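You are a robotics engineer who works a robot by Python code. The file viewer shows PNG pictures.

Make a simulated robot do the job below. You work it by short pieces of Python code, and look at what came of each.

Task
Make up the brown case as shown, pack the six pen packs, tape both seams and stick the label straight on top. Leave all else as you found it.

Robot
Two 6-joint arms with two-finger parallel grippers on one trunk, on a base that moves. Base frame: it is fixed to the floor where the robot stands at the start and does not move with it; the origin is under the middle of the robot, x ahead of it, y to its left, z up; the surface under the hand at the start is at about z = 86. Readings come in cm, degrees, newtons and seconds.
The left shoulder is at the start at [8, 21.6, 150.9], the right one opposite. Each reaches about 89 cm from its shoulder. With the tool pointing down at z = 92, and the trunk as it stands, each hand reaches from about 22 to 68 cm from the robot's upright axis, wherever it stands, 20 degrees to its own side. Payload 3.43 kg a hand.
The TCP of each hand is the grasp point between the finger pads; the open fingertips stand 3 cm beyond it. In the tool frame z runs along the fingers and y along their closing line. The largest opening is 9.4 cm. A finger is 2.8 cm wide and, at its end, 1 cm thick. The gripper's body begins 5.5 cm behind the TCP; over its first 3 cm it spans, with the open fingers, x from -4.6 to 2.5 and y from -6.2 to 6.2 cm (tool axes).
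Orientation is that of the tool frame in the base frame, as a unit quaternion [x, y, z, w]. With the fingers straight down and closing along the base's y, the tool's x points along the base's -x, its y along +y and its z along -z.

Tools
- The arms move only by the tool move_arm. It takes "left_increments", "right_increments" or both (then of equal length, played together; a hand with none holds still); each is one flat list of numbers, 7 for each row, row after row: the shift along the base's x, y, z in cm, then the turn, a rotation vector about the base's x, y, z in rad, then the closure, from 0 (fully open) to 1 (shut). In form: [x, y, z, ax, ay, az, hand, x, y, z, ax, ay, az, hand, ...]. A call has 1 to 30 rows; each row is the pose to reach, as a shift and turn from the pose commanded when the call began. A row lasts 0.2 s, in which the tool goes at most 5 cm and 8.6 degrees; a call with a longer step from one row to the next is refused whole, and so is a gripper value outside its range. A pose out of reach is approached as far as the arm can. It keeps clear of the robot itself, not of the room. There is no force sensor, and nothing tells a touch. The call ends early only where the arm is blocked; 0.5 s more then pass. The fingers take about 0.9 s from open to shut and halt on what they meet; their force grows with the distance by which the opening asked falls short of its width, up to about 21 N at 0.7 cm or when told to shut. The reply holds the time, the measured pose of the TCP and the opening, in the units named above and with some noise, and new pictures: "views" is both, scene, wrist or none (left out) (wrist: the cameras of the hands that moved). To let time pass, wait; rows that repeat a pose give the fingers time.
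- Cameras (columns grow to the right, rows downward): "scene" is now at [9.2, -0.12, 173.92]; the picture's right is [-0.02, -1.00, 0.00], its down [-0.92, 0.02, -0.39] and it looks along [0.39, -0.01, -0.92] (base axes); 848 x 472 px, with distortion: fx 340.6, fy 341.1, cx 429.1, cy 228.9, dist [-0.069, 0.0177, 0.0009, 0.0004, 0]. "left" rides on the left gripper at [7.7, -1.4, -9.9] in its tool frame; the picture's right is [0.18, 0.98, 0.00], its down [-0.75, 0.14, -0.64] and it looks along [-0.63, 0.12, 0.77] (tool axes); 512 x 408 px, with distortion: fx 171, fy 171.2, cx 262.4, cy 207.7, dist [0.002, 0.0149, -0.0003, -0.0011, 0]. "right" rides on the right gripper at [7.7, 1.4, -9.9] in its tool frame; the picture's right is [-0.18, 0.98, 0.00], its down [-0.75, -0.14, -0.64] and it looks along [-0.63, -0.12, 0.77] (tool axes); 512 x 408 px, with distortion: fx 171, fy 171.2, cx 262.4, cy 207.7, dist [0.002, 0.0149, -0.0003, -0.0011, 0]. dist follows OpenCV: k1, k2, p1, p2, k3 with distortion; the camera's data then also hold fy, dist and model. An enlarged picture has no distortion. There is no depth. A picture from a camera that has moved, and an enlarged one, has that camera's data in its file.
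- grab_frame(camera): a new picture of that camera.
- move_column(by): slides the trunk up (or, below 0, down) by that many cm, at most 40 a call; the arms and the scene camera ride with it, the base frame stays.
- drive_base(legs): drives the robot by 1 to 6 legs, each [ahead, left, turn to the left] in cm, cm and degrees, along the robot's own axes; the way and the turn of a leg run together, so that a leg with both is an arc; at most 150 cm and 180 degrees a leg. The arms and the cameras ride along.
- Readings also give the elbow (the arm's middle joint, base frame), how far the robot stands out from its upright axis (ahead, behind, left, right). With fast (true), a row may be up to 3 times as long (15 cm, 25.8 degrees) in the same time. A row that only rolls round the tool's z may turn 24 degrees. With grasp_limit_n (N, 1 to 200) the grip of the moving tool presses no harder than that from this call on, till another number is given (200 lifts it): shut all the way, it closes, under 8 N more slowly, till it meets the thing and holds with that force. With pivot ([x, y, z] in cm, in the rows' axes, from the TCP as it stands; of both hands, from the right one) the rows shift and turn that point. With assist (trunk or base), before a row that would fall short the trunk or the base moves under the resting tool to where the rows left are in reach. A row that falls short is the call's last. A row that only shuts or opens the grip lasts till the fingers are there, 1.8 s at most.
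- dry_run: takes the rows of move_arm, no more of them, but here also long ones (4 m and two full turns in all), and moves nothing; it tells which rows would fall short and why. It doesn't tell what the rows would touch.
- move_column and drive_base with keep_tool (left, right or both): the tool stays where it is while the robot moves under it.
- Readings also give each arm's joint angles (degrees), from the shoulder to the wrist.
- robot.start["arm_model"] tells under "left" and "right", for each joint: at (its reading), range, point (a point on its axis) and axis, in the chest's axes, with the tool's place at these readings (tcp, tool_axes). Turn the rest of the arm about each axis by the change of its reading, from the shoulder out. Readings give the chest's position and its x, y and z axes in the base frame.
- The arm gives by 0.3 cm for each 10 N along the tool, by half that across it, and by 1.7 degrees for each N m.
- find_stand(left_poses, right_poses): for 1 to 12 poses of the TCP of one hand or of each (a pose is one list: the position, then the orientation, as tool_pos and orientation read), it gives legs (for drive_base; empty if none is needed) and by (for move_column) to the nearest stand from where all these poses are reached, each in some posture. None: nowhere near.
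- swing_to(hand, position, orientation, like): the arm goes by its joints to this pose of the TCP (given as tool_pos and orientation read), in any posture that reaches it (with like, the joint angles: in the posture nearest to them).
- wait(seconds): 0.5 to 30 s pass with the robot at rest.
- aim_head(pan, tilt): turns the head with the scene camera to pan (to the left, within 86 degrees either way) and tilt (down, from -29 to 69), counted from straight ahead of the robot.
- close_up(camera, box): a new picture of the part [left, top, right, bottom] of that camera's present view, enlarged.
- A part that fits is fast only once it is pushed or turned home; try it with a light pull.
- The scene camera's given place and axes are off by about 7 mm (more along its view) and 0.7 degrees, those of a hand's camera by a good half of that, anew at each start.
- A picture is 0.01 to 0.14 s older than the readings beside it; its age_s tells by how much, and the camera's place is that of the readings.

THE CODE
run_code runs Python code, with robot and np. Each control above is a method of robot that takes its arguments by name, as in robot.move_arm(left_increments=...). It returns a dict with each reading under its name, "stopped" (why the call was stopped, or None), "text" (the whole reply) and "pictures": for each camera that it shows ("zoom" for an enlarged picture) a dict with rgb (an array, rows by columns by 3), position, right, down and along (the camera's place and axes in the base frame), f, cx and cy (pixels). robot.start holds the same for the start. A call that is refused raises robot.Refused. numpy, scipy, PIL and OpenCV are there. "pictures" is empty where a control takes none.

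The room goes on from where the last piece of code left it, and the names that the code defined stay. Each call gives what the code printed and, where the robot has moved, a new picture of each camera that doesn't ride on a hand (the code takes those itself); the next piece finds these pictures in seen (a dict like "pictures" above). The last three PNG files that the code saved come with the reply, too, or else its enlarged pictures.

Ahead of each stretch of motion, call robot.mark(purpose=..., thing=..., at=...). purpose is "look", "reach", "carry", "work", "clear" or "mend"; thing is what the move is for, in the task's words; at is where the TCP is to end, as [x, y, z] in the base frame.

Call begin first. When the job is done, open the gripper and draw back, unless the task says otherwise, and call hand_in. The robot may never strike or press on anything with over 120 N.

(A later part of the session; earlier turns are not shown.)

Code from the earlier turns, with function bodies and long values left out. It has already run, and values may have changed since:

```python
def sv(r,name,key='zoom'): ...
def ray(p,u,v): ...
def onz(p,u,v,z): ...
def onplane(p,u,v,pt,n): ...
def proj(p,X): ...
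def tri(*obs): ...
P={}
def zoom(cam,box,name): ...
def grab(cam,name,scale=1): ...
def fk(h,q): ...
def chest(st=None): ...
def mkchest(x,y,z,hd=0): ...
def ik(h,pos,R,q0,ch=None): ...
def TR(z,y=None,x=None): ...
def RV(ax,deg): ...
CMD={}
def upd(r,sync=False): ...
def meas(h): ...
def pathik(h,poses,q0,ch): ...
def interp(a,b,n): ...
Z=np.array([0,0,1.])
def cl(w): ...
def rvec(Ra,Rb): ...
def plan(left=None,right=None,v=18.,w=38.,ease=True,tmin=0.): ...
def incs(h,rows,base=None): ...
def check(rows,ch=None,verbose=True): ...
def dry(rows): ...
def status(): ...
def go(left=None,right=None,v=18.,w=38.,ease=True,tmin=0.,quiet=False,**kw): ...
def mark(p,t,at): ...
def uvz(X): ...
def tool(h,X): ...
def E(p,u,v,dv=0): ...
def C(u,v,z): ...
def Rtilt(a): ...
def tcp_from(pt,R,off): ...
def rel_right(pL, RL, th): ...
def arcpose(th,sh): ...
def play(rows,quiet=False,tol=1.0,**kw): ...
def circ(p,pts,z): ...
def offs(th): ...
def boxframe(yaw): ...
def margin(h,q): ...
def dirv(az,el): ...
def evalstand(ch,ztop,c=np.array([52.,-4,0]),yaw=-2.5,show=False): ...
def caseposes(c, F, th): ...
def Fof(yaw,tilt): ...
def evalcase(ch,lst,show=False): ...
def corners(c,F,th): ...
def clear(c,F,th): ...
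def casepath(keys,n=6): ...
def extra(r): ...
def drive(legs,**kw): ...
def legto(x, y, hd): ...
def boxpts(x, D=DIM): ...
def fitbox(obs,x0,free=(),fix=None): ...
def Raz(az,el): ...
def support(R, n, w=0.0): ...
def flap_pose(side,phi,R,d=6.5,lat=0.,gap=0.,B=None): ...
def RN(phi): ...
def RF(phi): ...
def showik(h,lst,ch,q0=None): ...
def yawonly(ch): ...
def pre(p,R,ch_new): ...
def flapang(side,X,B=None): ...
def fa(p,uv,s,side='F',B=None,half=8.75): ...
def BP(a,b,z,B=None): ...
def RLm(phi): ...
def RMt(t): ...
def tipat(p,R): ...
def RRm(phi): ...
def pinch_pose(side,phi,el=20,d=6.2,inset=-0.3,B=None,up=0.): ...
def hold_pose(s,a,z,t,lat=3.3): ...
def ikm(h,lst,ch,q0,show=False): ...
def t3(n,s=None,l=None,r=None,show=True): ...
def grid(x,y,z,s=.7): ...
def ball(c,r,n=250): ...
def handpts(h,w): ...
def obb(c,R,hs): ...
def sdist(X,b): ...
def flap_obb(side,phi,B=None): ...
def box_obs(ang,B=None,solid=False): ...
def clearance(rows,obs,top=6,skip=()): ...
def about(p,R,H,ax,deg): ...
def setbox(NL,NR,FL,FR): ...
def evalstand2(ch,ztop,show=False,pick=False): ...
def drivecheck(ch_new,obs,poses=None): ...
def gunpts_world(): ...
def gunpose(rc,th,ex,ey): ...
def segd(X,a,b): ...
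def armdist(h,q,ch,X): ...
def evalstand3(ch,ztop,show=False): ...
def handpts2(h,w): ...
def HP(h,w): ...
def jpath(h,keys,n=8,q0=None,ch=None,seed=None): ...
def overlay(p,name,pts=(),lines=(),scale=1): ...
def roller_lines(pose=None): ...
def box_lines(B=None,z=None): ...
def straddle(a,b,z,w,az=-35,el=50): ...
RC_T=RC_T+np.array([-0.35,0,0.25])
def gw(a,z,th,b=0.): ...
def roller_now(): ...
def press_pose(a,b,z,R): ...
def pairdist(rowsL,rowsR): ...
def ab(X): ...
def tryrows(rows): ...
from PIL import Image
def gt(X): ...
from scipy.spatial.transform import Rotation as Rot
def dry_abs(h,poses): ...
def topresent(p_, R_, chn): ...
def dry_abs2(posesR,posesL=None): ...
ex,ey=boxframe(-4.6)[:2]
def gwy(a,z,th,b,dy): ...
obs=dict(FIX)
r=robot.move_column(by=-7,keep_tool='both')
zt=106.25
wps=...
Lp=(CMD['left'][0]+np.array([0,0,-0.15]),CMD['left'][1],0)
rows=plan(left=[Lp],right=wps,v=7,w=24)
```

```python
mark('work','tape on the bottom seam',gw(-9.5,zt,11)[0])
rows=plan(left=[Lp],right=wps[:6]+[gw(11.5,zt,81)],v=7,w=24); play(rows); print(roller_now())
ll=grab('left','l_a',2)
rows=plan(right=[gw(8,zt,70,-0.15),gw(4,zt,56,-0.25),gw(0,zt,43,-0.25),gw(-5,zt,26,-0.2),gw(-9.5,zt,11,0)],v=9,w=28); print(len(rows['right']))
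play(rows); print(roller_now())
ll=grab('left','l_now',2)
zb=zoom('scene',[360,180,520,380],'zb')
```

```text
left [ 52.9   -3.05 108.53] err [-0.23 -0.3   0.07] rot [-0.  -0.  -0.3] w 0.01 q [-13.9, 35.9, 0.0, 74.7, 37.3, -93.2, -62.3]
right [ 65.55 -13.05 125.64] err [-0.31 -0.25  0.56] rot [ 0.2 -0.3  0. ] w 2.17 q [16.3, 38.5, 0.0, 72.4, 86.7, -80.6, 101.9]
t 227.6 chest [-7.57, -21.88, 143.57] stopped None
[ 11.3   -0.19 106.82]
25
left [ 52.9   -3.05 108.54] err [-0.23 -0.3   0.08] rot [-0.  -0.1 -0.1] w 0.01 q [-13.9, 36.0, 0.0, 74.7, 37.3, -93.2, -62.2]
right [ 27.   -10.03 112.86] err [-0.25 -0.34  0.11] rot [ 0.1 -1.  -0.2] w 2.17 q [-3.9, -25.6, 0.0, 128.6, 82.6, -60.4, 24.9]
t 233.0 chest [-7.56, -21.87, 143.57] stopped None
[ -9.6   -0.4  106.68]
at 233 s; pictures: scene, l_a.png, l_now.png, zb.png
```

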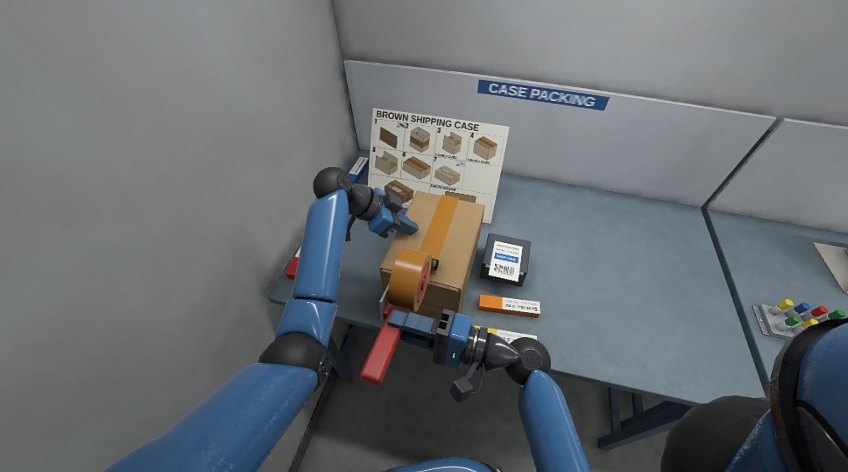

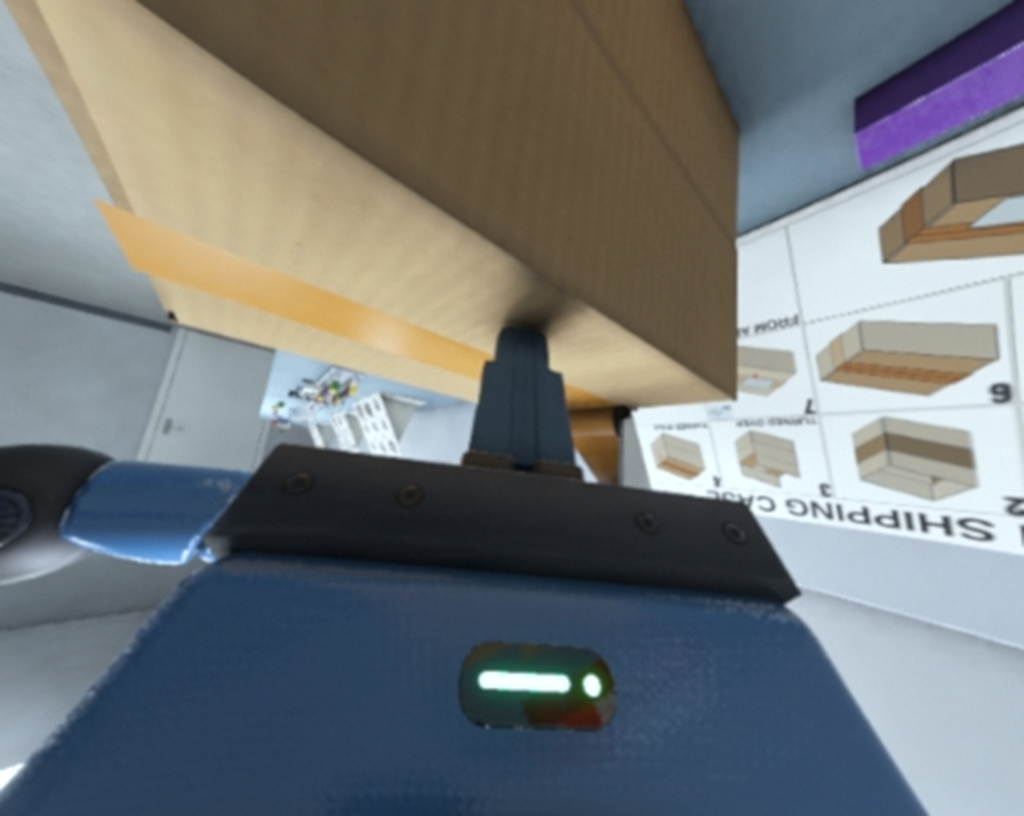

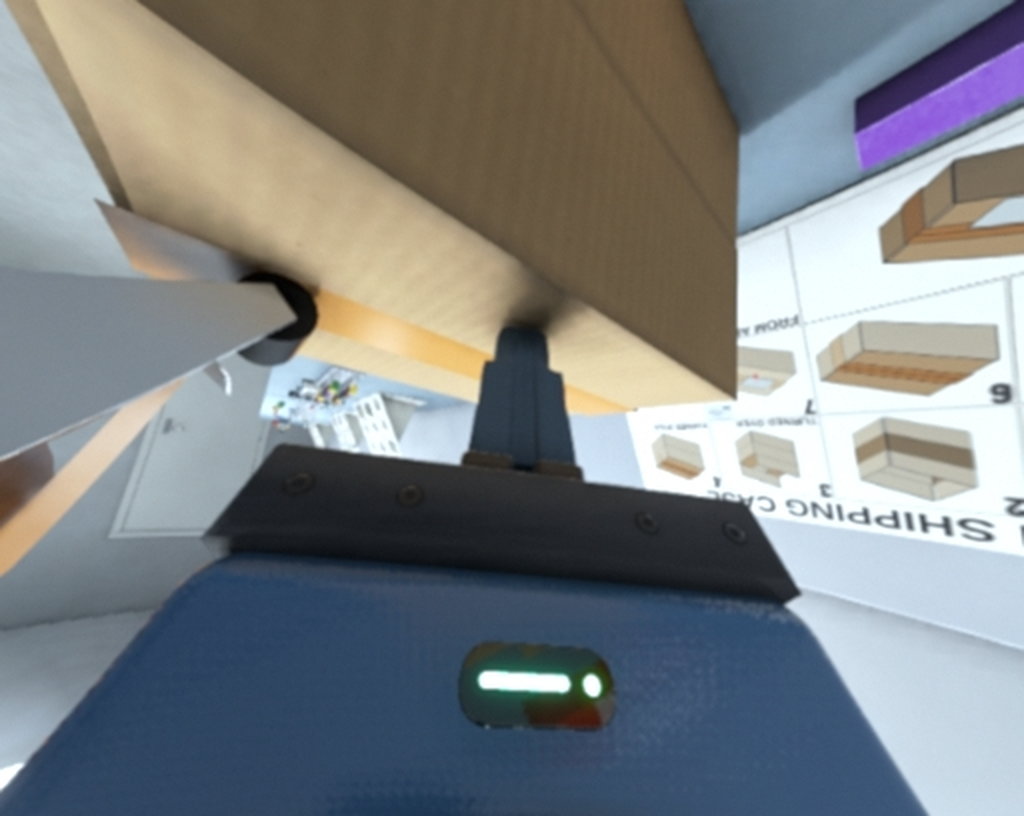

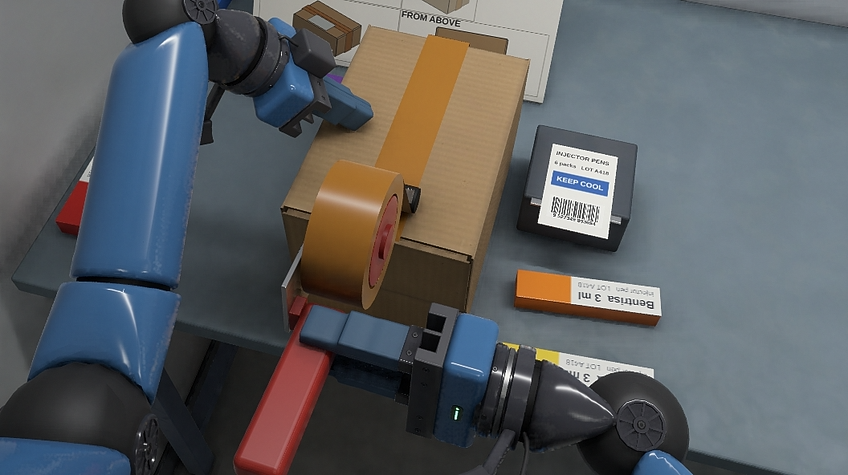

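```python
z1=zoom('left',[30,85,190,215],'z_nl')
zb=P['zb']
for k,v in {'FL':(370,26),'FR':(530,59),'NL':(281,207),'NR':(474,257)}.items(): print(k,np.round(ab(onz(zb,*v,105.4)),2))
pl=P['l_now']
for n,uv in (('tNL',(95,198)),('tNR',(131,265))): print(n,np.round(ab(onz(pl,uv[0]/2,uv[1]/2,105.4)),2))
pR,RR=meas('right')[:2]
Xr=pR+RR@np.array([RC_T[0],RC_T[1],5.1]); print('roller left end',np.round(ab(Xr),2),np.round(proj(pl,Xr),1)*2)
for n,uv in (('rollerc',(277,311)),('plate tip',(297,312))):
    X=onplane(pl,uv[0]/2,uv[1]/2,Xr,RR[:,2]); print(n,np.round(ab(X),2),np.round(RR.T@(X-pR),2))
```

```text
FL [ 12.8    8.69 105.4 ]
FR [ 12.8   -9.82 105.4 ]
NL [-13.1    9.23 105.4 ]
NR [-13.18  -9.47 105.4 ]
tNL [-13.47   2.74 105.4 ]
tNR [-13.55  -1.55 105.4 ]
roller left end [ -9.59   2.62 106.69] [[278.  310.6]]
rollerc [ -9.61   2.62 106.71] [-18.56  -2.99   5.1 ]
plate tip [ -9.1    2.62 106.53] [-19.1   -3.08   5.1 ]
at 233 s; pictures: z_nl.png
```

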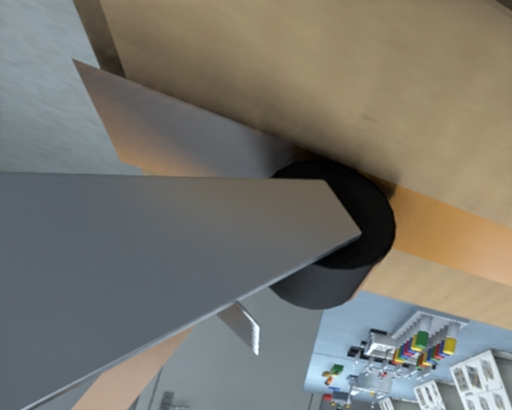

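```python
z_=P['z_nl']
for n,uv,tz in (('blade L',(237,301),4.5),('blade R',(258,352),-0.3)):
    X=onplane(z_,uv[0],uv[1],pR+RR@np.array([0,0,tz]),RR[:,2]); print(n,np.round(RR.T@(X-pR)-RC_T,2))
w2=[gw(-12,106.2,5,0.15),gw(-13.0,106.15,3,0.2),gw(-13.7,105.85,2,0.2),gw(-14.1,105.3,2,0.2),gw(-14.2,104.5,2,0.2),gw(-14.1,102.5,2,0.2),gw(-13.95,99.8,2,0.2)]
rows=plan(right=w2,v=4,w=20); check(rows); dry(rows); print(len(rows['right']))
mark('work','tape on the bottom seam',w2[-1][0])
play(rows); print(roller_now())
ll=grab('left','l_now',2)
zb=zoom('scene',[370,250,480,340],'zb')
```

```text
blade L [1.47 1.77 2.42]
blade R [ 1.14  2.24 -2.38]
right rows 18 err 0.0 maxstep 2.5 
  min [-16. -33.   0. 115.  82. -60.  -6.] max [ -5. -25.   0. 128.  96. -48.  26.] end [-15. -31.   0. 115.  96. -49.  -6.]
every row is in reach
18
left [ 52.89  -3.03 108.54] err [-0.24 -0.28  0.08] rot [-0.1 -0.1  0. ] w 0.01 q [-13.9, 36.0, 0.0, 74.7, 37.3, -93.3, -62.2]
right [ 21.84  -9.19 103.58] err [-0.19 -0.12  0.12] rot [0.3 0.1 0.1] w 2.17 q [-14.9, -31.5, 0.0, 115.0, 96.0, -49.1, -6.7]
t 236.9 chest [-7.54, -21.86, 143.57] stopped None
[-14.14   0.11  99.9 ]
at 237 s; pictures: scene, l_now.png, zb.png
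```

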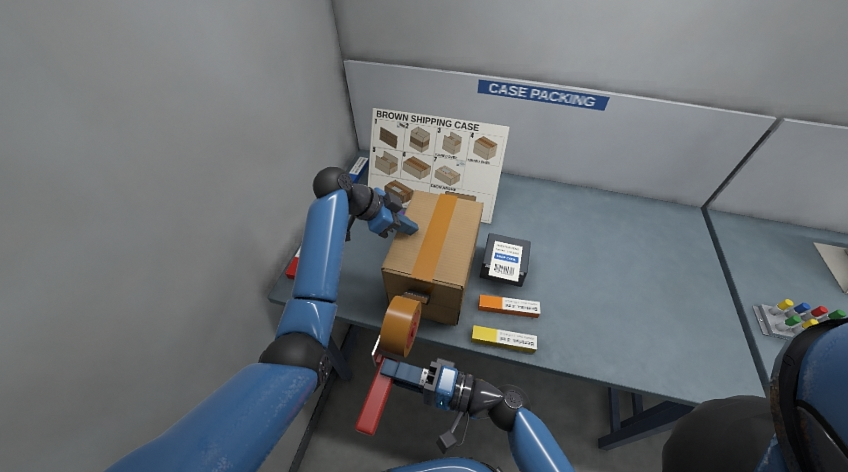

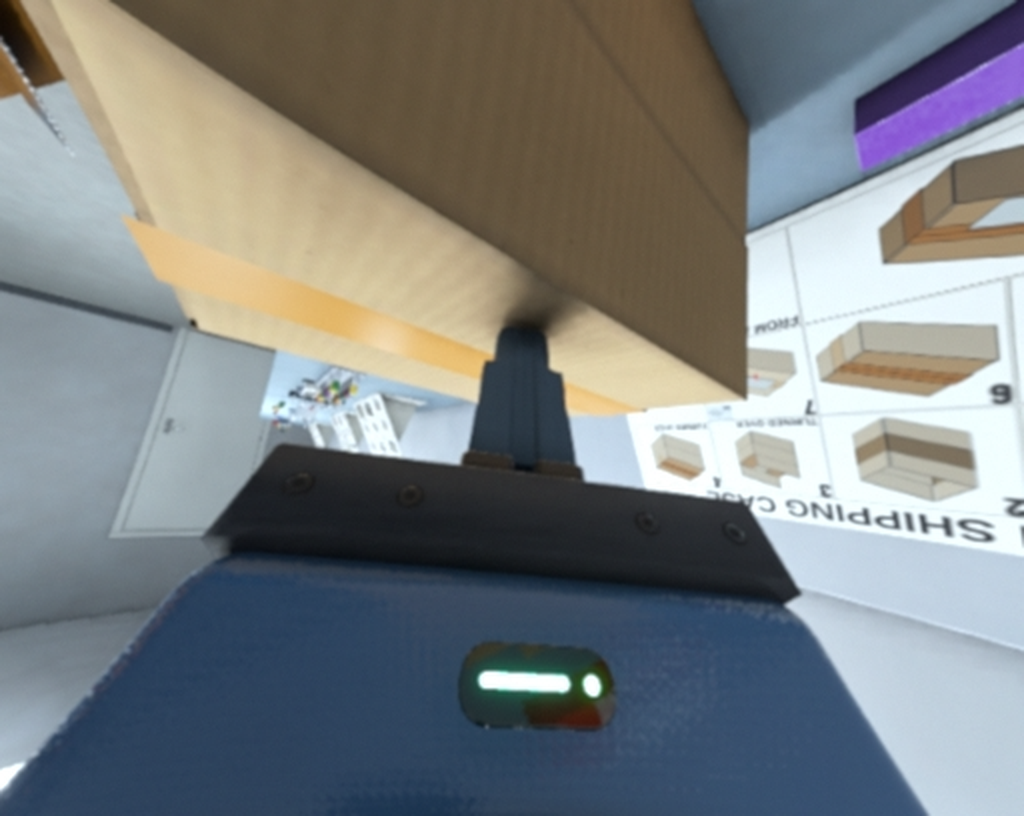

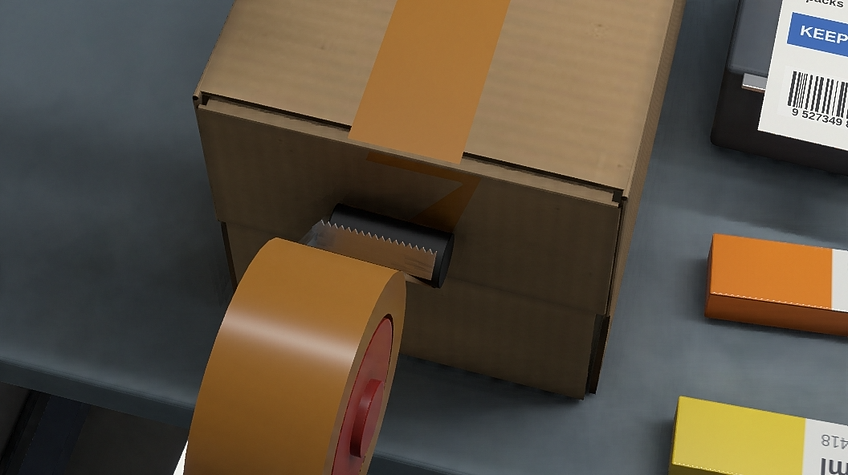

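```python
z1=zoom('scene',[402,270,446,304],'z_nw')
im=P['z_nw']['rgb'].astype(float)
Image.fromarray(np.clip((im/255)**0.8*255*1.8,0,255).astype(np.uint8)).save('z_nw2.png')
z2=zoom('left',[0,0,130,150],'z_nl')
```

```text
at 237 s; pictures: z_nw.png, z_nw2.png, z_nl.png
```

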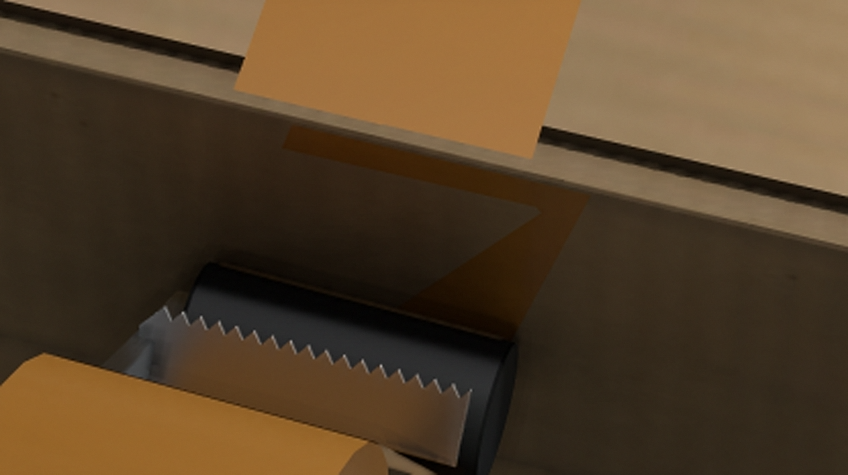

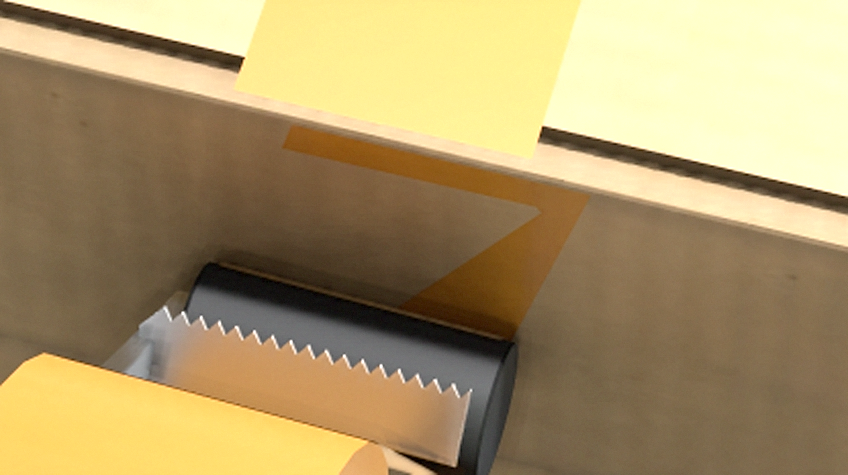

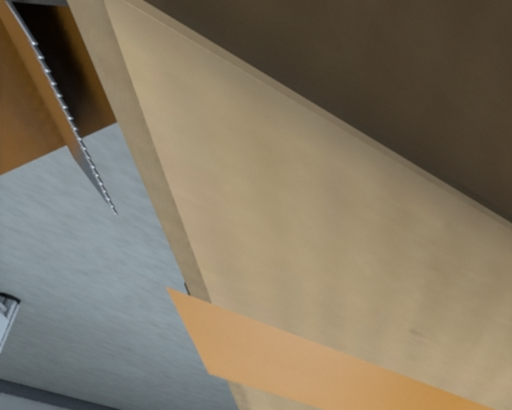

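```python
zb=zoom('scene',[370,180,500,335],'zb')
z_=P['z_nw']
for n,uv in (('tNL',(236,90)),('tNR',(533,160))): print(n,np.round(ab(onz(z_,*uv,105.4)),2))
A=onz(z_,0,47,105.05);B=onz(z_,848,248,105.05); print('wall top edge',np.round(ab(A),2),np.round(ab(B),2), np.degrees(np.arctan2(-(ab(A)[0]-ab(B)[0]),ab(A)[1]-ab(B)[1])))
nrm=np.cross(A-B,Z); nrm/=np.linalg.norm(nrm)
for n,uv in (('s TL',(293,127)),('s TR',(588,197)),('s BL',(283,148)),('kink',(540,210)),('live BR',(516,335)),('live BL',(405,303)),('roller top L',(207,264))):
    print(n,np.round(ab(onplane(z_,*uv,A,nrm)),2))
```

```text
tNL [-13.25   1.91 105.4 ]
tNR [-13.15  -2.9  105.4 ]
wall top edge [-13.35   5.82 105.05] [-13.07  -7.91 105.05] 1.1682880422747164
s TL [-13.25   0.99 104.73]
s TR [-13.15  -3.8  104.74]
s BL [-13.25   1.18 104.03]
kink [-13.17  -3.03 104.  ]
live BR [-13.18  -2.65  99.89]
live BL [-13.22  -0.77 100.05]
roller top L [-13.28   2.65  99.75]
at 237 s; pictures: zb.png
```

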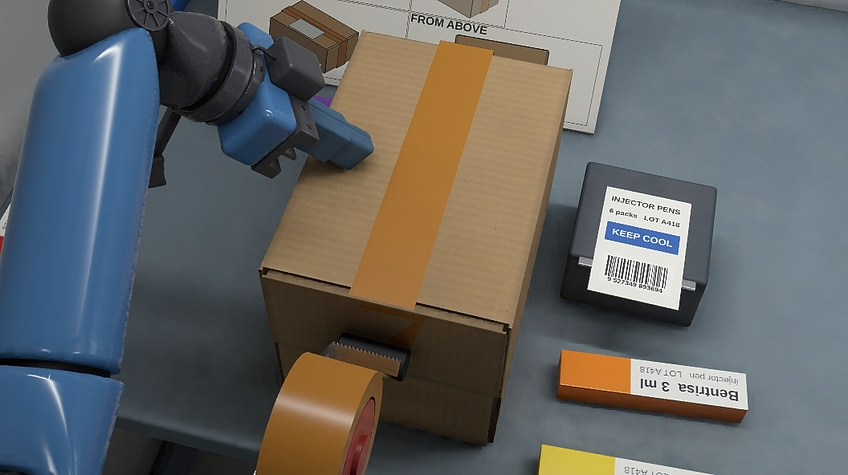

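```python
Lp=(CMD['left'][0]+np.array([0,0,-0.2]),CMD['left'][1],0)
w3=[gwy(-13.85,99.8,2,0.0,1.6)+(0.4,),gwy(-13.65,99.2,2,-0.2,1.9)+(0.6,)]
rows=plan(left=[Lp],right=w3,v=3,w=10); check(rows); print(len(rows['right']))
play(rows); print(roller_now())
z1=zoom('scene',[402,270,446,304],'z_nw')
im=P['z_nw']['rgb'].astype(float)
Image.fromarray(np.clip((im/255)**0.8*255*1.8,0,255).astype(np.uint8)).save('z_nw2.png')
zb=zoom('scene',[370,180,500,335],'zb')
```

```text
left rows 7 err 0.0 maxstep 0.7 
  min [-14.  36.   0.  74.  37. -93. -63.] max [-14.  36.   0.  74.  37. -93. -63.] end [-14.  36.   0.  74.  37. -93. -63.]
right rows 7 err 0.0 maxstep 2.6 
  min [-15. -31.   0. 113.  95. -56.  -7.] max [-10. -31.   0. 115.  95. -49.  -6.] end [-10. -31.   0. 113.  95. -56.  -7.]
7
left [ 53.06  -2.91 108.44] err [-0.07 -0.16  0.18] rot [-0.1 -0.2 -0. ] w 0.01 q [-13.9, 36.0, 0.0, 74.4, 37.4, -92.9, -62.4]
right [ 22.05 -10.39 102.88] err [-0.28 -0.28  0.02] rot [ 0.2  0.3 -0.1] w 2.17 q [-9.5, -31.2, 0.0, 113.7, 95.2, -56.3, -6.7]
t 238.5 chest [-7.62, -21.87, 143.57] stopped None
[-13.92  -0.53  99.12]
at 239 s; pictures: scene, z_nw.png, z_nw2.png, zb.png
```

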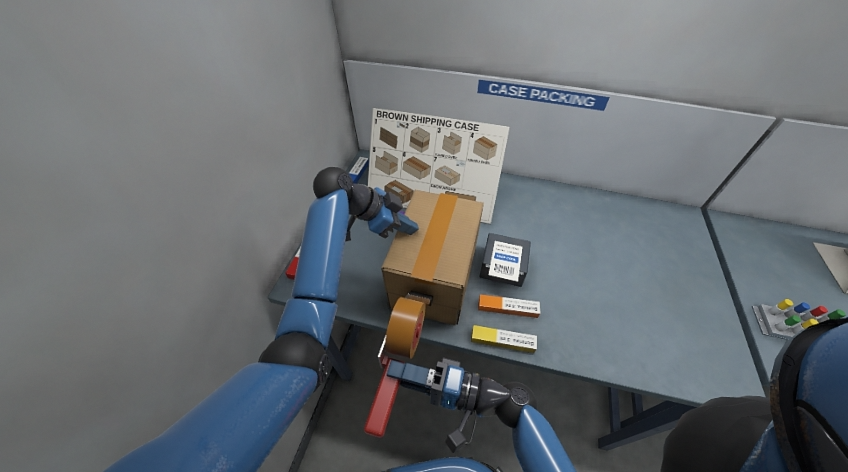

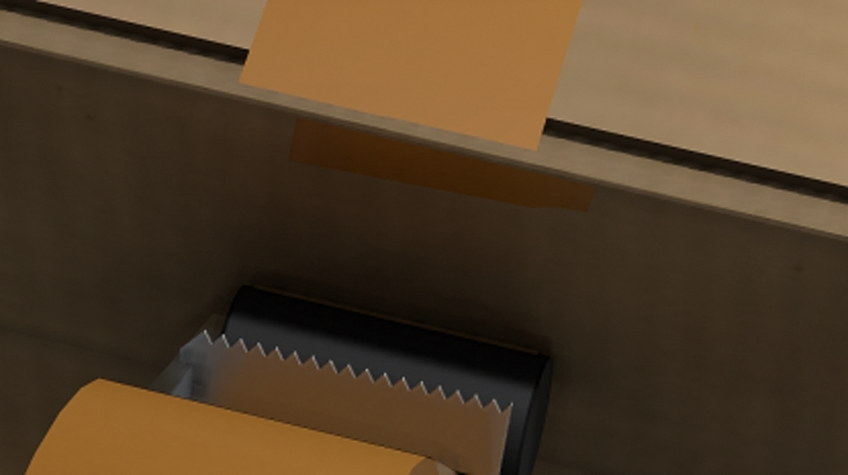

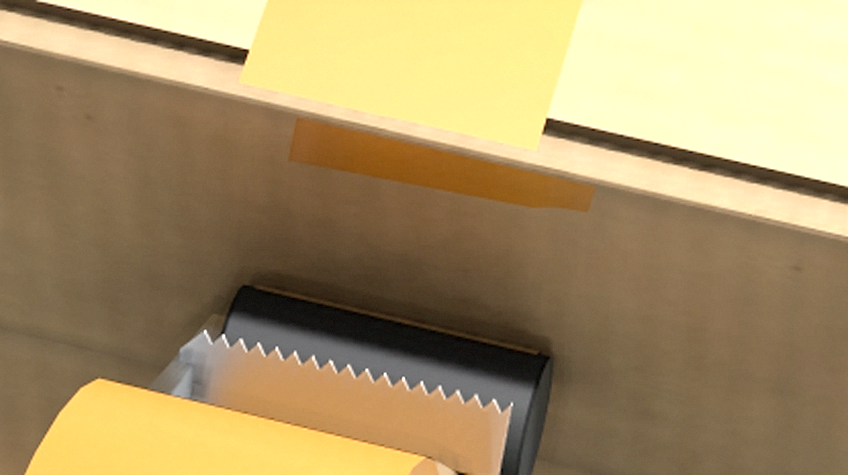

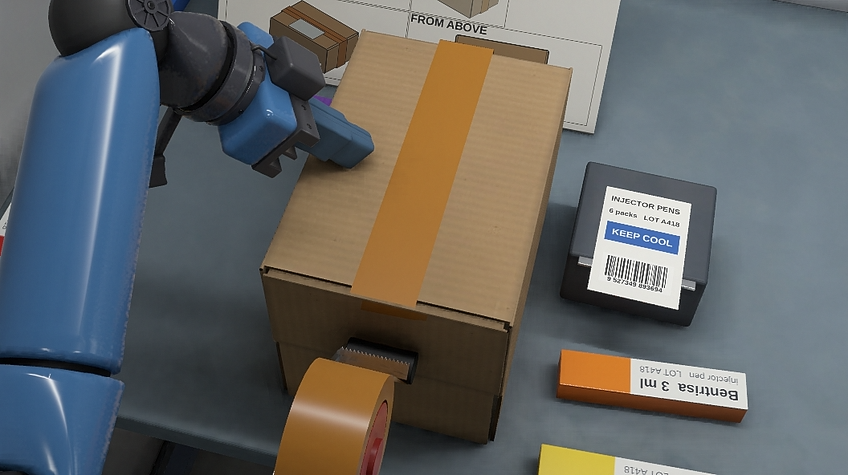

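```python
def bright(k,name):
    im=P[k]['rgb'].astype(float)
    Image.fromarray(np.clip((im/255)**0.8*255*1.8,0,255).astype(np.uint8)).save(name+'.png')
rows=plan(right=[gwy(-13.8,99.4,24,-0.2,1.9)],v=10,w=25); check(rows); dry(rows)
play(rows); print(roller_now())
z1=zoom('scene',[402,270,446,304],'z_nw'); bright('z_nw','b1')
rows=plan(right=[gwy(-13.8,99.7,48,-0.2,1.9)],v=10,w=25); check(rows); dry(rows)
play(rows); print(roller_now())
z1=zoom('scene',[402,270,446,304],'z_nw'); bright('z_nw','b2')
z2=zoom('left',[0,0,160,200],'z_nl')
for n in ('b1','b2'): Image.open(n+'.png').save(n+'.png')
Image.open('z_nl.png').save('z_nl.png')
```

```text
right rows 7 err 0.0 maxstep 7.9 
  min [-10. -30.   0. 114.  86. -60.  -5.] max [ -5. -28.   0. 124.  94. -56.  31.] end [ -5. -28.   0. 124.  86. -60.  31.]
every row is in reach
left [ 53.05  -2.88 108.68] err [-0.08 -0.13  0.42] rot [-0.1 -0.3  0.1] w 0.01 q [-13.9, 36.0, 0.0, 74.4, 37.4, -92.9, -62.4]
right [ 24.79 -10.5  109.96] err [-0.1  -0.27  0.25] rot [0.2 0.1 0.1] w 2.17 q [-4.7, -28.6, 0.0, 124.8, 86.8, -61.1, 30.9]
t 240.9 chest [-7.54, -21.87, 143.57] stopped None
[-13.9   -0.42  99.63]
right rows 7 err 0.0 maxstep 7.9 
  min [ -5. -28.   0. 125.  82. -69.  33.] max [  2. -19.   0. 129.  86. -61.  70.] end [  2. -19.   0. 129.  82. -69.  70.]
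every row is in reach
left [ 53.05  -2.88 108.68] err [-0.08 -0.13  0.42] rot [-0.1 -0.3  0.1] w 0.01 q [-13.9, 36.0, 0.0, 74.4, 37.4, -92.9, -62.4]
right [ 30.34 -10.6  115.55] err [-0.1  -0.11  0.02] rot [ 0.2 -0.1 -0. ] w 2.17 q [2.0, -19.0, 0.0, 128.9, 82.2, -68.9, 69.3]
t 242.8 chest [-7.54, -21.87, 143.57] stopped None
[-13.87  -0.27  99.75]
at 243 s; pictures: scene, b1.png, b2.png, z_nl.png
```

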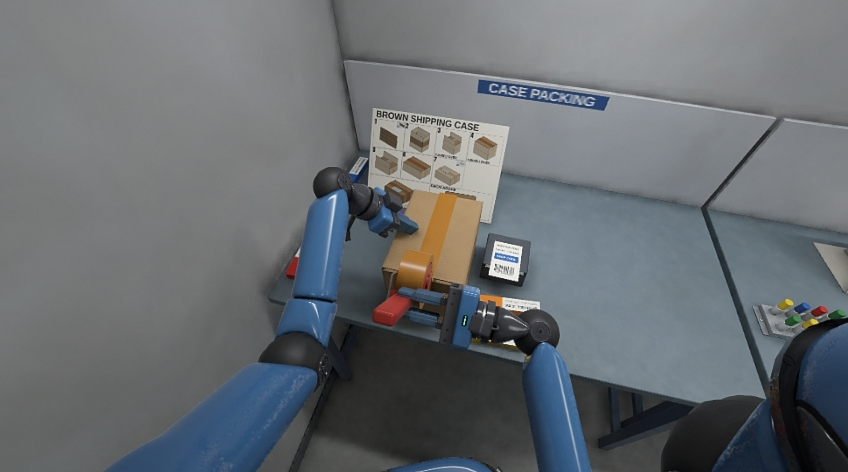

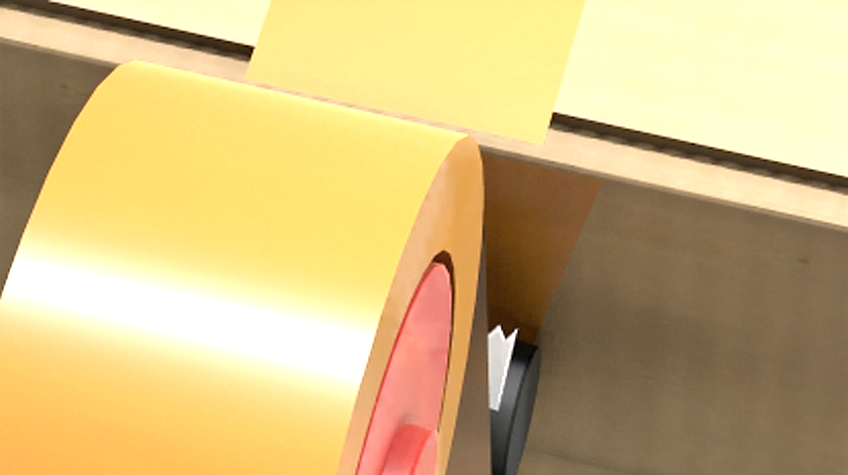

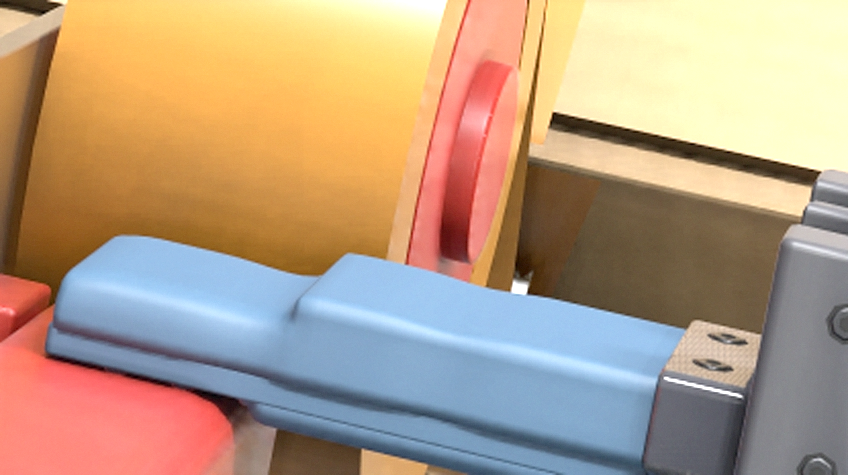

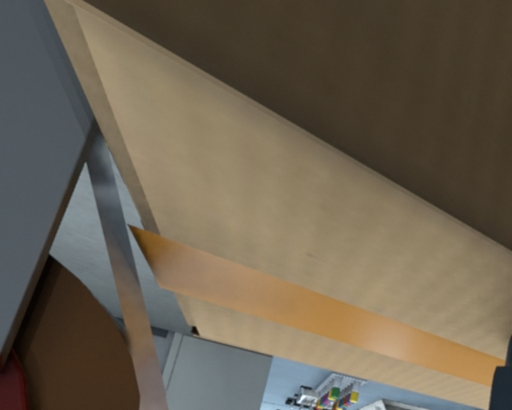

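```python
rows=plan(right=[gwy(-13.8,99.9,68,-0.2,1.9)],v=10,w=22); check(rows); dry(rows)
play(rows); print(roller_now())
z1=zoom('scene',[402,262,452,310],'z_nw'); bright('z_nw','b1')
z2=zoom('left',[0,0,160,200],'z_nl')
zb=zoom('scene',[370,180,500,335],'zb')
Image.open('b1.png').save('b1.png')
```

```text
right rows 7 err 0.0 maxstep 5.5 
  min [  2. -18.   0. 125.  81. -74.  71.] max [  6.  -8.   0. 129.  82. -69.  96.] end [  6.  -8.   0. 125.  82. -74.  96.]
every row is in reach
left [ 53.04  -2.75 108.55] err [-0.09  0.    0.29] rot [-0.1 -0.5  0.1] w 0.01 q [-13.9, 36.0, 0.0, 74.3, 37.3, -92.7, -62.5]
right [ 35.93 -11.07 118.8 ] err [-0.53 -0.3   0.54] rot [0.4 0.7 0.5] w 2.26 q [6.8, -8.2, 0.0, 125.5, 82.3, -74.6, 97.1]
t 244.6 chest [-7.78, -21.81, 143.55] stopped None
[-14.57  -0.4  100.4 ]
at 245 s; pictures: scene, z_nl.png, zb.png, b1.png
```

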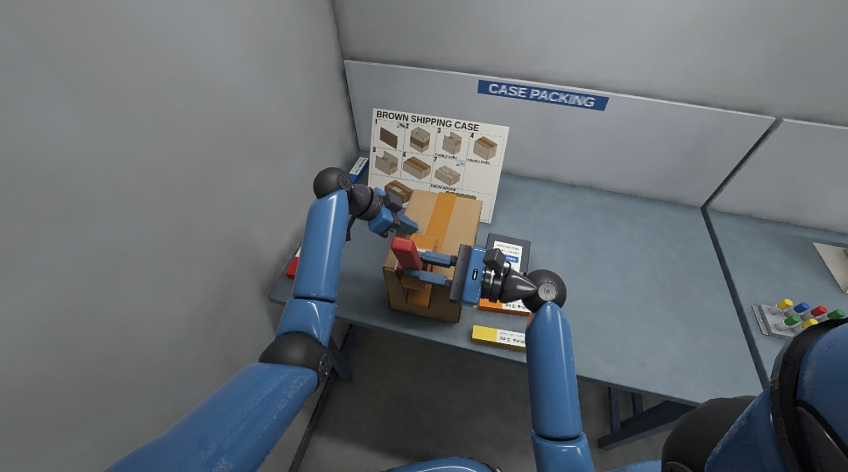

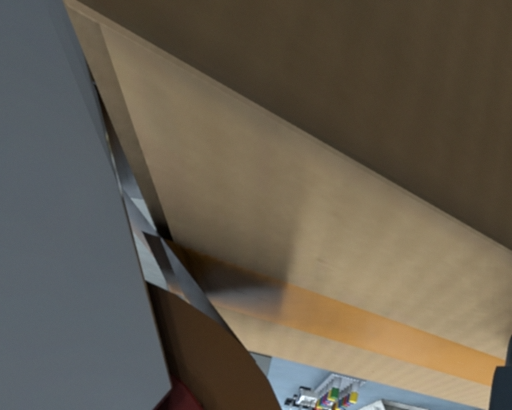

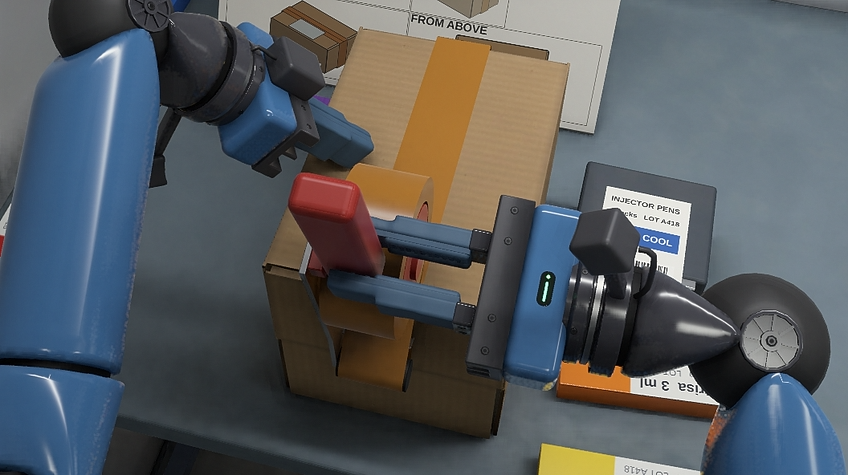

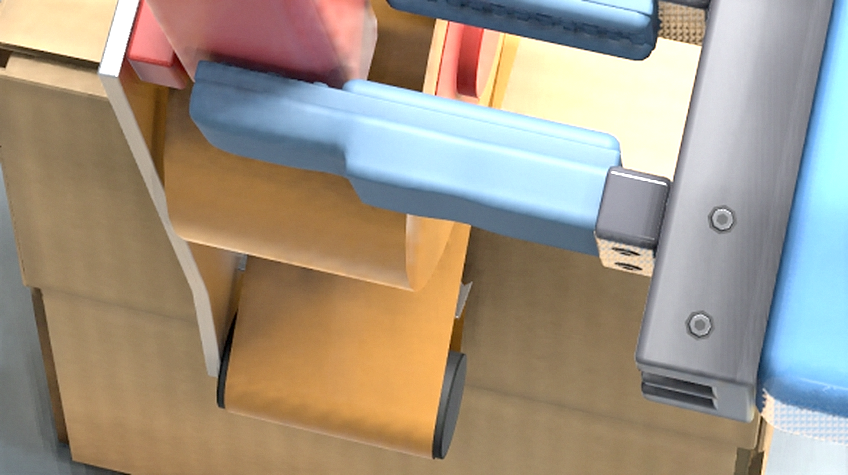

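```python
z1=zoom('scene',[420,280,442,308],'z_nw'); bright('z_nw','b1')
ll=grab('left','l_now',2)
pl=P['l_now']
p11,R11=np.array([27.0,-10.03,112.86]),Rot.from_rotvec(np.radians([0.1,-1.0,-0.2])).as_matrix()@gw(-9.5,zt,11)[1]
for n,uv in (('roller c',(277,311)),('tip1',(275,283)),('tip2',(297,318)),('trail',(180,376)),('trail end',(0,452)),('lead end',(0,268))):
    X=onplane(pl,uv[0]/2,uv[1]/2,p11+R11@np.array([0,0,5.2]),R11[:,2]); print(n,np.round(R11.T@(X-p11)-RC_T,2))
```

```text
roller c [-0.06 -0.09  3.12]
tip1 [-0.01 -1.01  3.12]
tip2 [-0.6   0.02  3.12]
trail [2.07 2.26 3.12]
trail end [4.57 4.22 3.12]
lead end [4.66 0.12 3.12]
at 245 s; pictures: z_nw.png, b1.png, l_now.png
```

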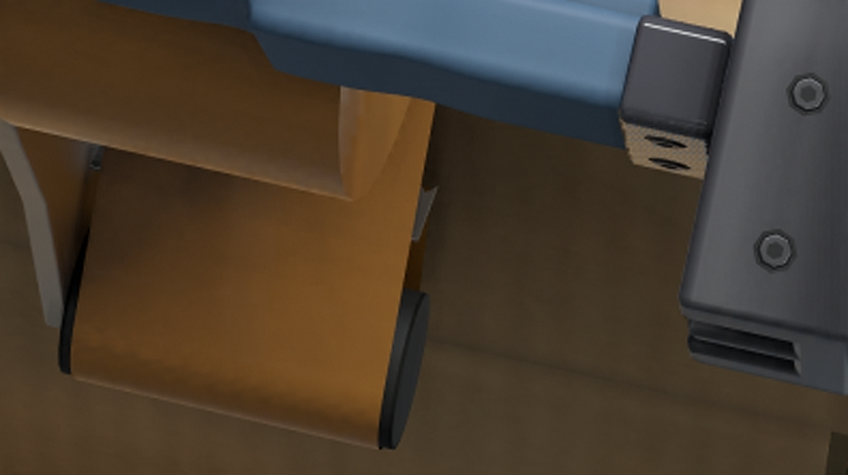

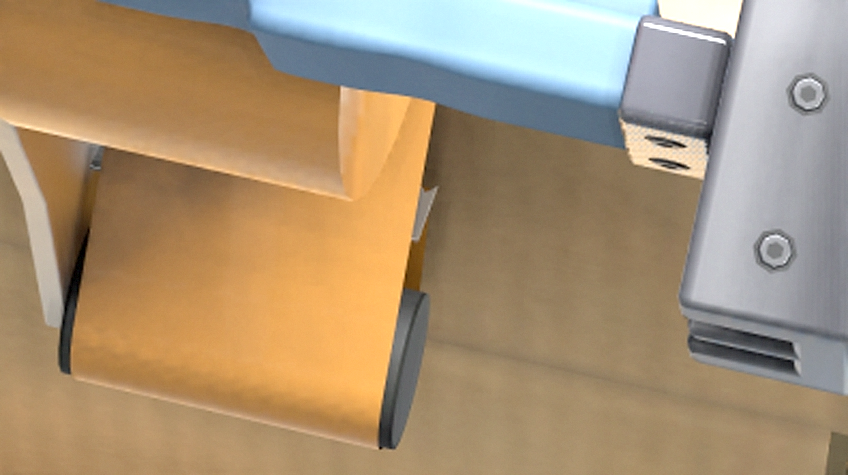

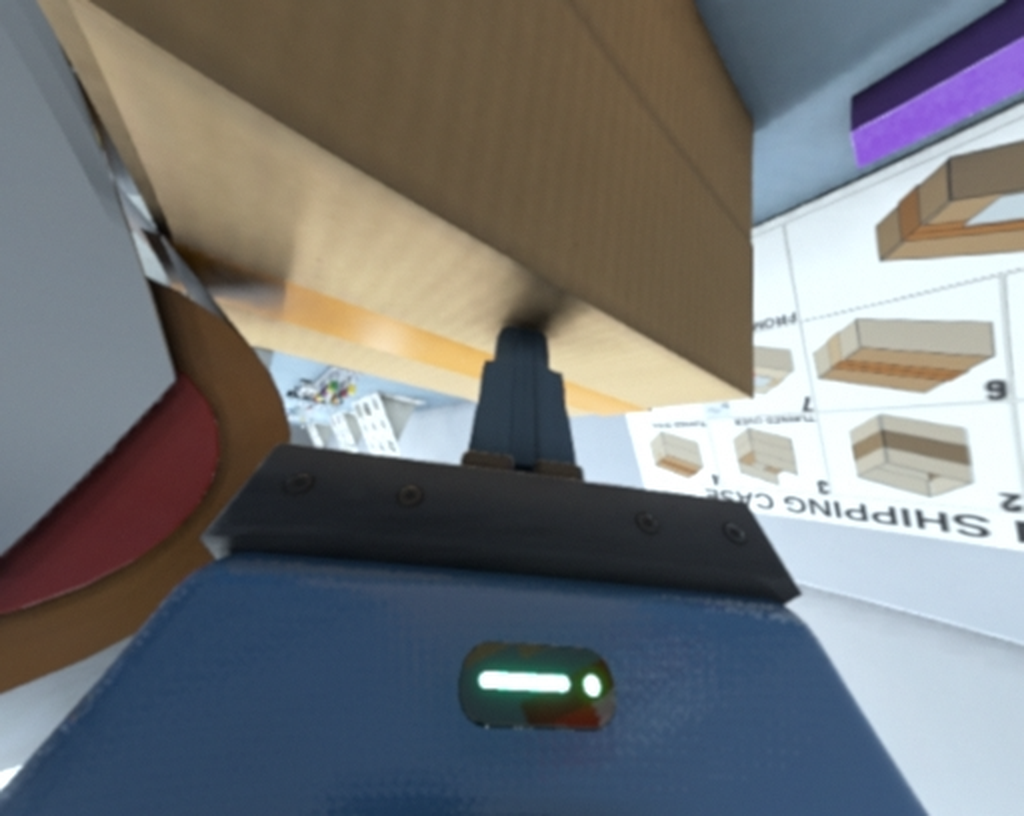

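```python
w4=[gwy(-15.2,100.0,55,-0.2,1.9),gwy(-17.5,100.5,20,-0.5,1.9)]
rows=plan(right=w4,v=14,w=32); check(rows); dry(rows)
mark('clear','tape gun',w4[-1][0])
play(rows); print(roller_now())
z1=zoom('scene',[398,266,452,308],'z_nw'); bright('z_nw','b1')
z2=zoom('left',[0,0,160,200],'z_nl')
zb=zoom('scene',[370,180,500,335],'zb')
Image.open('b1.png').save('b1.png')
```

```text
right rows 10 err 0.0 maxstep 9.9 
  min [-13. -35.   0. 125.  81. -74.  24.] max [  6.  -9.   0. 130.  88. -53.  94.] end [-13. -35.   0. 128.  88. -53.  24.]
every row is in reach
left [ 53.06  -2.76 108.55] err [-0.07 -0.01  0.29] rot [ 0.1 -0.1 -0.1] w 0.01 q [-13.9, 36.1, 0.0, 74.4, 37.3, -93.1, -62.4]
right [ 20.4  -10.44 109.69] err [-0.1  -0.24  0.01] rot [0.1 0.4 0.2] w 2.18 q [-12.3, -35.1, 0.0, 127.8, 88.0, -53.5, 23.8]
t 247.1 chest [-7.58, -21.8, 143.7] stopped None
[-17.65  -0.68 100.4 ]
at 247 s; pictures: scene, z_nl.png, zb.png, b1.png
```

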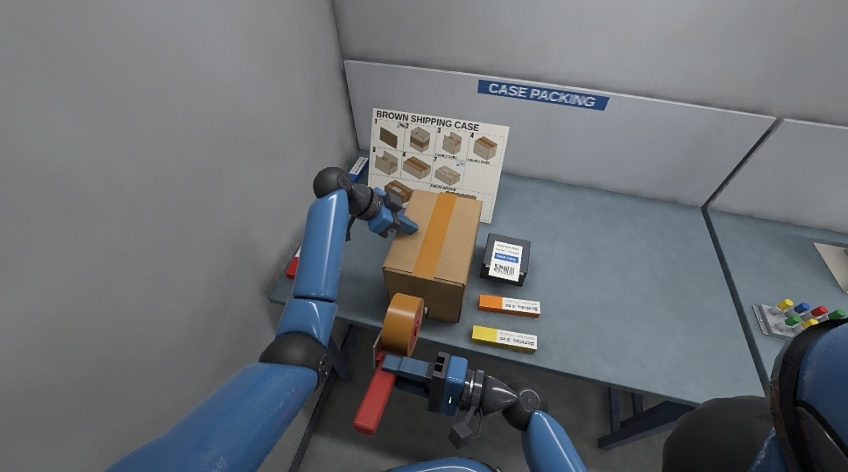

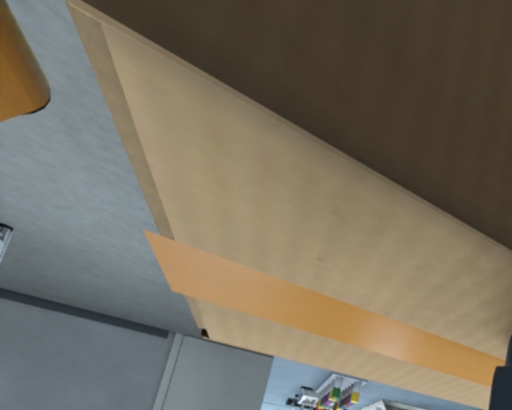

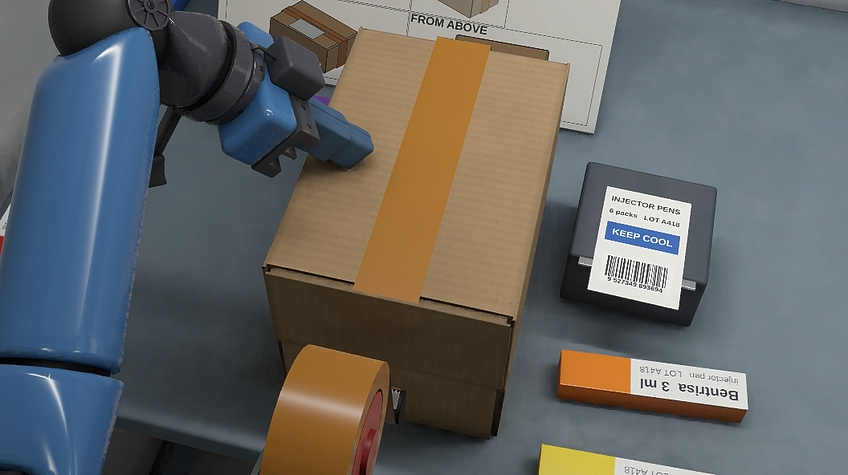

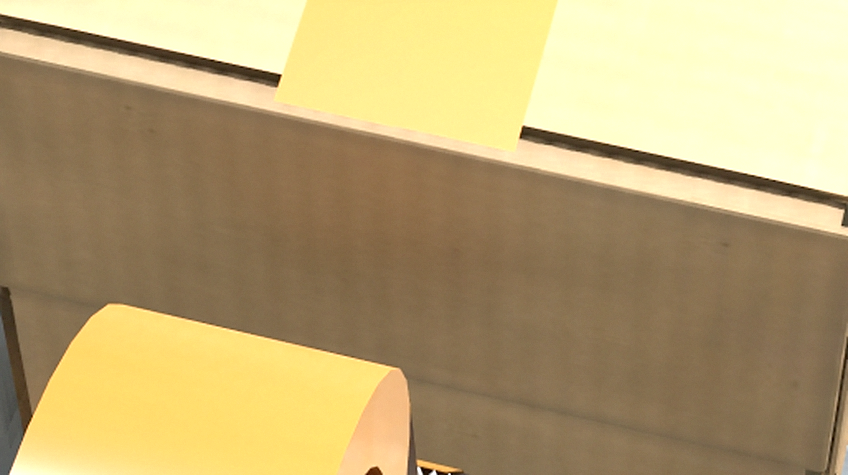

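```python
pL,RL_=meas('left')[:2]
camT=np.array([7.7,-1.4,-9.9])
print(np.round(ab(pL+RL_@camT),1), RL_.round(2))
def campic(h,p_,R_):
    if h=='left': o=np.array([7.7,-1.4,-9.9]); rt=[0.18,0.98,0]; dn=[-0.75,0.14,-0.64]; al=[-0.63,0.12,0.77]
    else: o=np.array([7.7,1.4,-9.9]); rt=[-0.18,0.98,0]; dn=[-0.75,-0.14,-0.64]; al=[-0.63,-0.12,0.77]
    return p_+R_@o,R_@np.array(rt),R_@np.array(dn),R_@np.array(al)
def cproj(h,p_,R_,X):
    c,rt,dn,al=campic(h,p_,R_); d=np.array(X)-c
    return np.round([262+171*(d@rt)/(d@al),208+171*(d@dn)/(d@al),d@al],0)
for sh,yaw in (((20,3,3),0),((20,4,3),-15),((18,4,3),-25),((22,4,4),-20)):
    p_=pL+sh[0]*ex+sh[1]*ey+sh[2]*Z; R_=RV(Z,yaw)@RL_
    rows=plan(left=[(pL+[0,1,3],RL_,0),(p_,R_,0)],v=18,w=35)
    print(sh,yaw,np.round(ab(p_+R_@camT),1),[cproj('left',p_,R_,BP(13.9,0,z)) for z in (105,100,95)])
    check(rows); clearance(rows,obs,top=3)
```

```text
[ -9.8  16.5 111.1] [[-0.35  0.88  0.31]
 [ 0.68  0.47 -0.57]
 [-0.65  0.01 -0.76]]
(20, 3, 3) 0 [ 10.2  19.5 114.1] [array([182., 145.,  19.]), array([190., 106.,  20.]), array([198.,  70.,  21.])]
left rows 9 err 7.71 maxstep 22.6 
  min [-16.  37.   0.  12.  37. -97. -79.] max [-13.  71.   0.  77.  39. -63. -61.] end [-16.  71.   0.  12.  39. -63. -78.]
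  clear ('left', 'finger', 'box') (0.1, 0)
  clear ('left', 'body', 'box') (5.8, 0)
  clear ('left', 'cam', 'box') (7.9, 0)
(20, 4, 3) -15 [ 13.   22.2 114.1] [array([203., 160.,  22.]), array([209., 125.,  23.]), array([215.,  93.,  24.])]
left rows 9 err 10.49 maxstep 33.6 
  min [-14.  37.   0.  12.  37. -97. -90.] max [-13.  72.   0.  77.  40. -71. -61.] end [-14.  72.   0.  12.  40. -71. -90.]
  clear ('left', 'finger', 'box') (0.1, 0)
  clear ('left', 'body', 'box') (5.8, 0)
  clear ('left', 'cam', 'box') (7.9, 0)
(18, 4, 3) -25 [ 13.   22.9 114.1] [array([232., 168.,  24.]), array([237., 136.,  25.]), array([241., 106.,  26.])]
left rows 9 err 10.69 maxstep 34.7 
  min [-14.  36.   0.  12.  37. -96. -98.] max [-13.  72.   0.  76.  41. -78. -61.] end [-14.  72.   0.  12.  39. -78. -98.]
  clear ('left', 'finger', 'box') (0.0, 0)
  clear ('left', 'body', 'box') (5.7, 0)
  clear ('left', 'cam', 'box') (7.8, 0)
(22, 4, 4) -20 [ 16.   22.6 115.1] [array([195., 152.,  22.]), array([202., 118.,  23.]), array([208.,  86.,  24.])]
left rows 10 err 12.83 maxstep 36.5 
  min [-14.  36.   0.  12.  37. -96. -93.] max [-13.  73.   0.  76.  40. -73. -61.] end [-14.  73.   0.  12.  39. -73. -93.]
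  clear ('left', 'finger', 'box') (0.1, 0)
  clear ('left', 'body', 'box') (5.8, 0)
  clear ('left', 'cam', 'box') (7.9, 0)
at 247 s; pictures: none, as the robot has not moved
```

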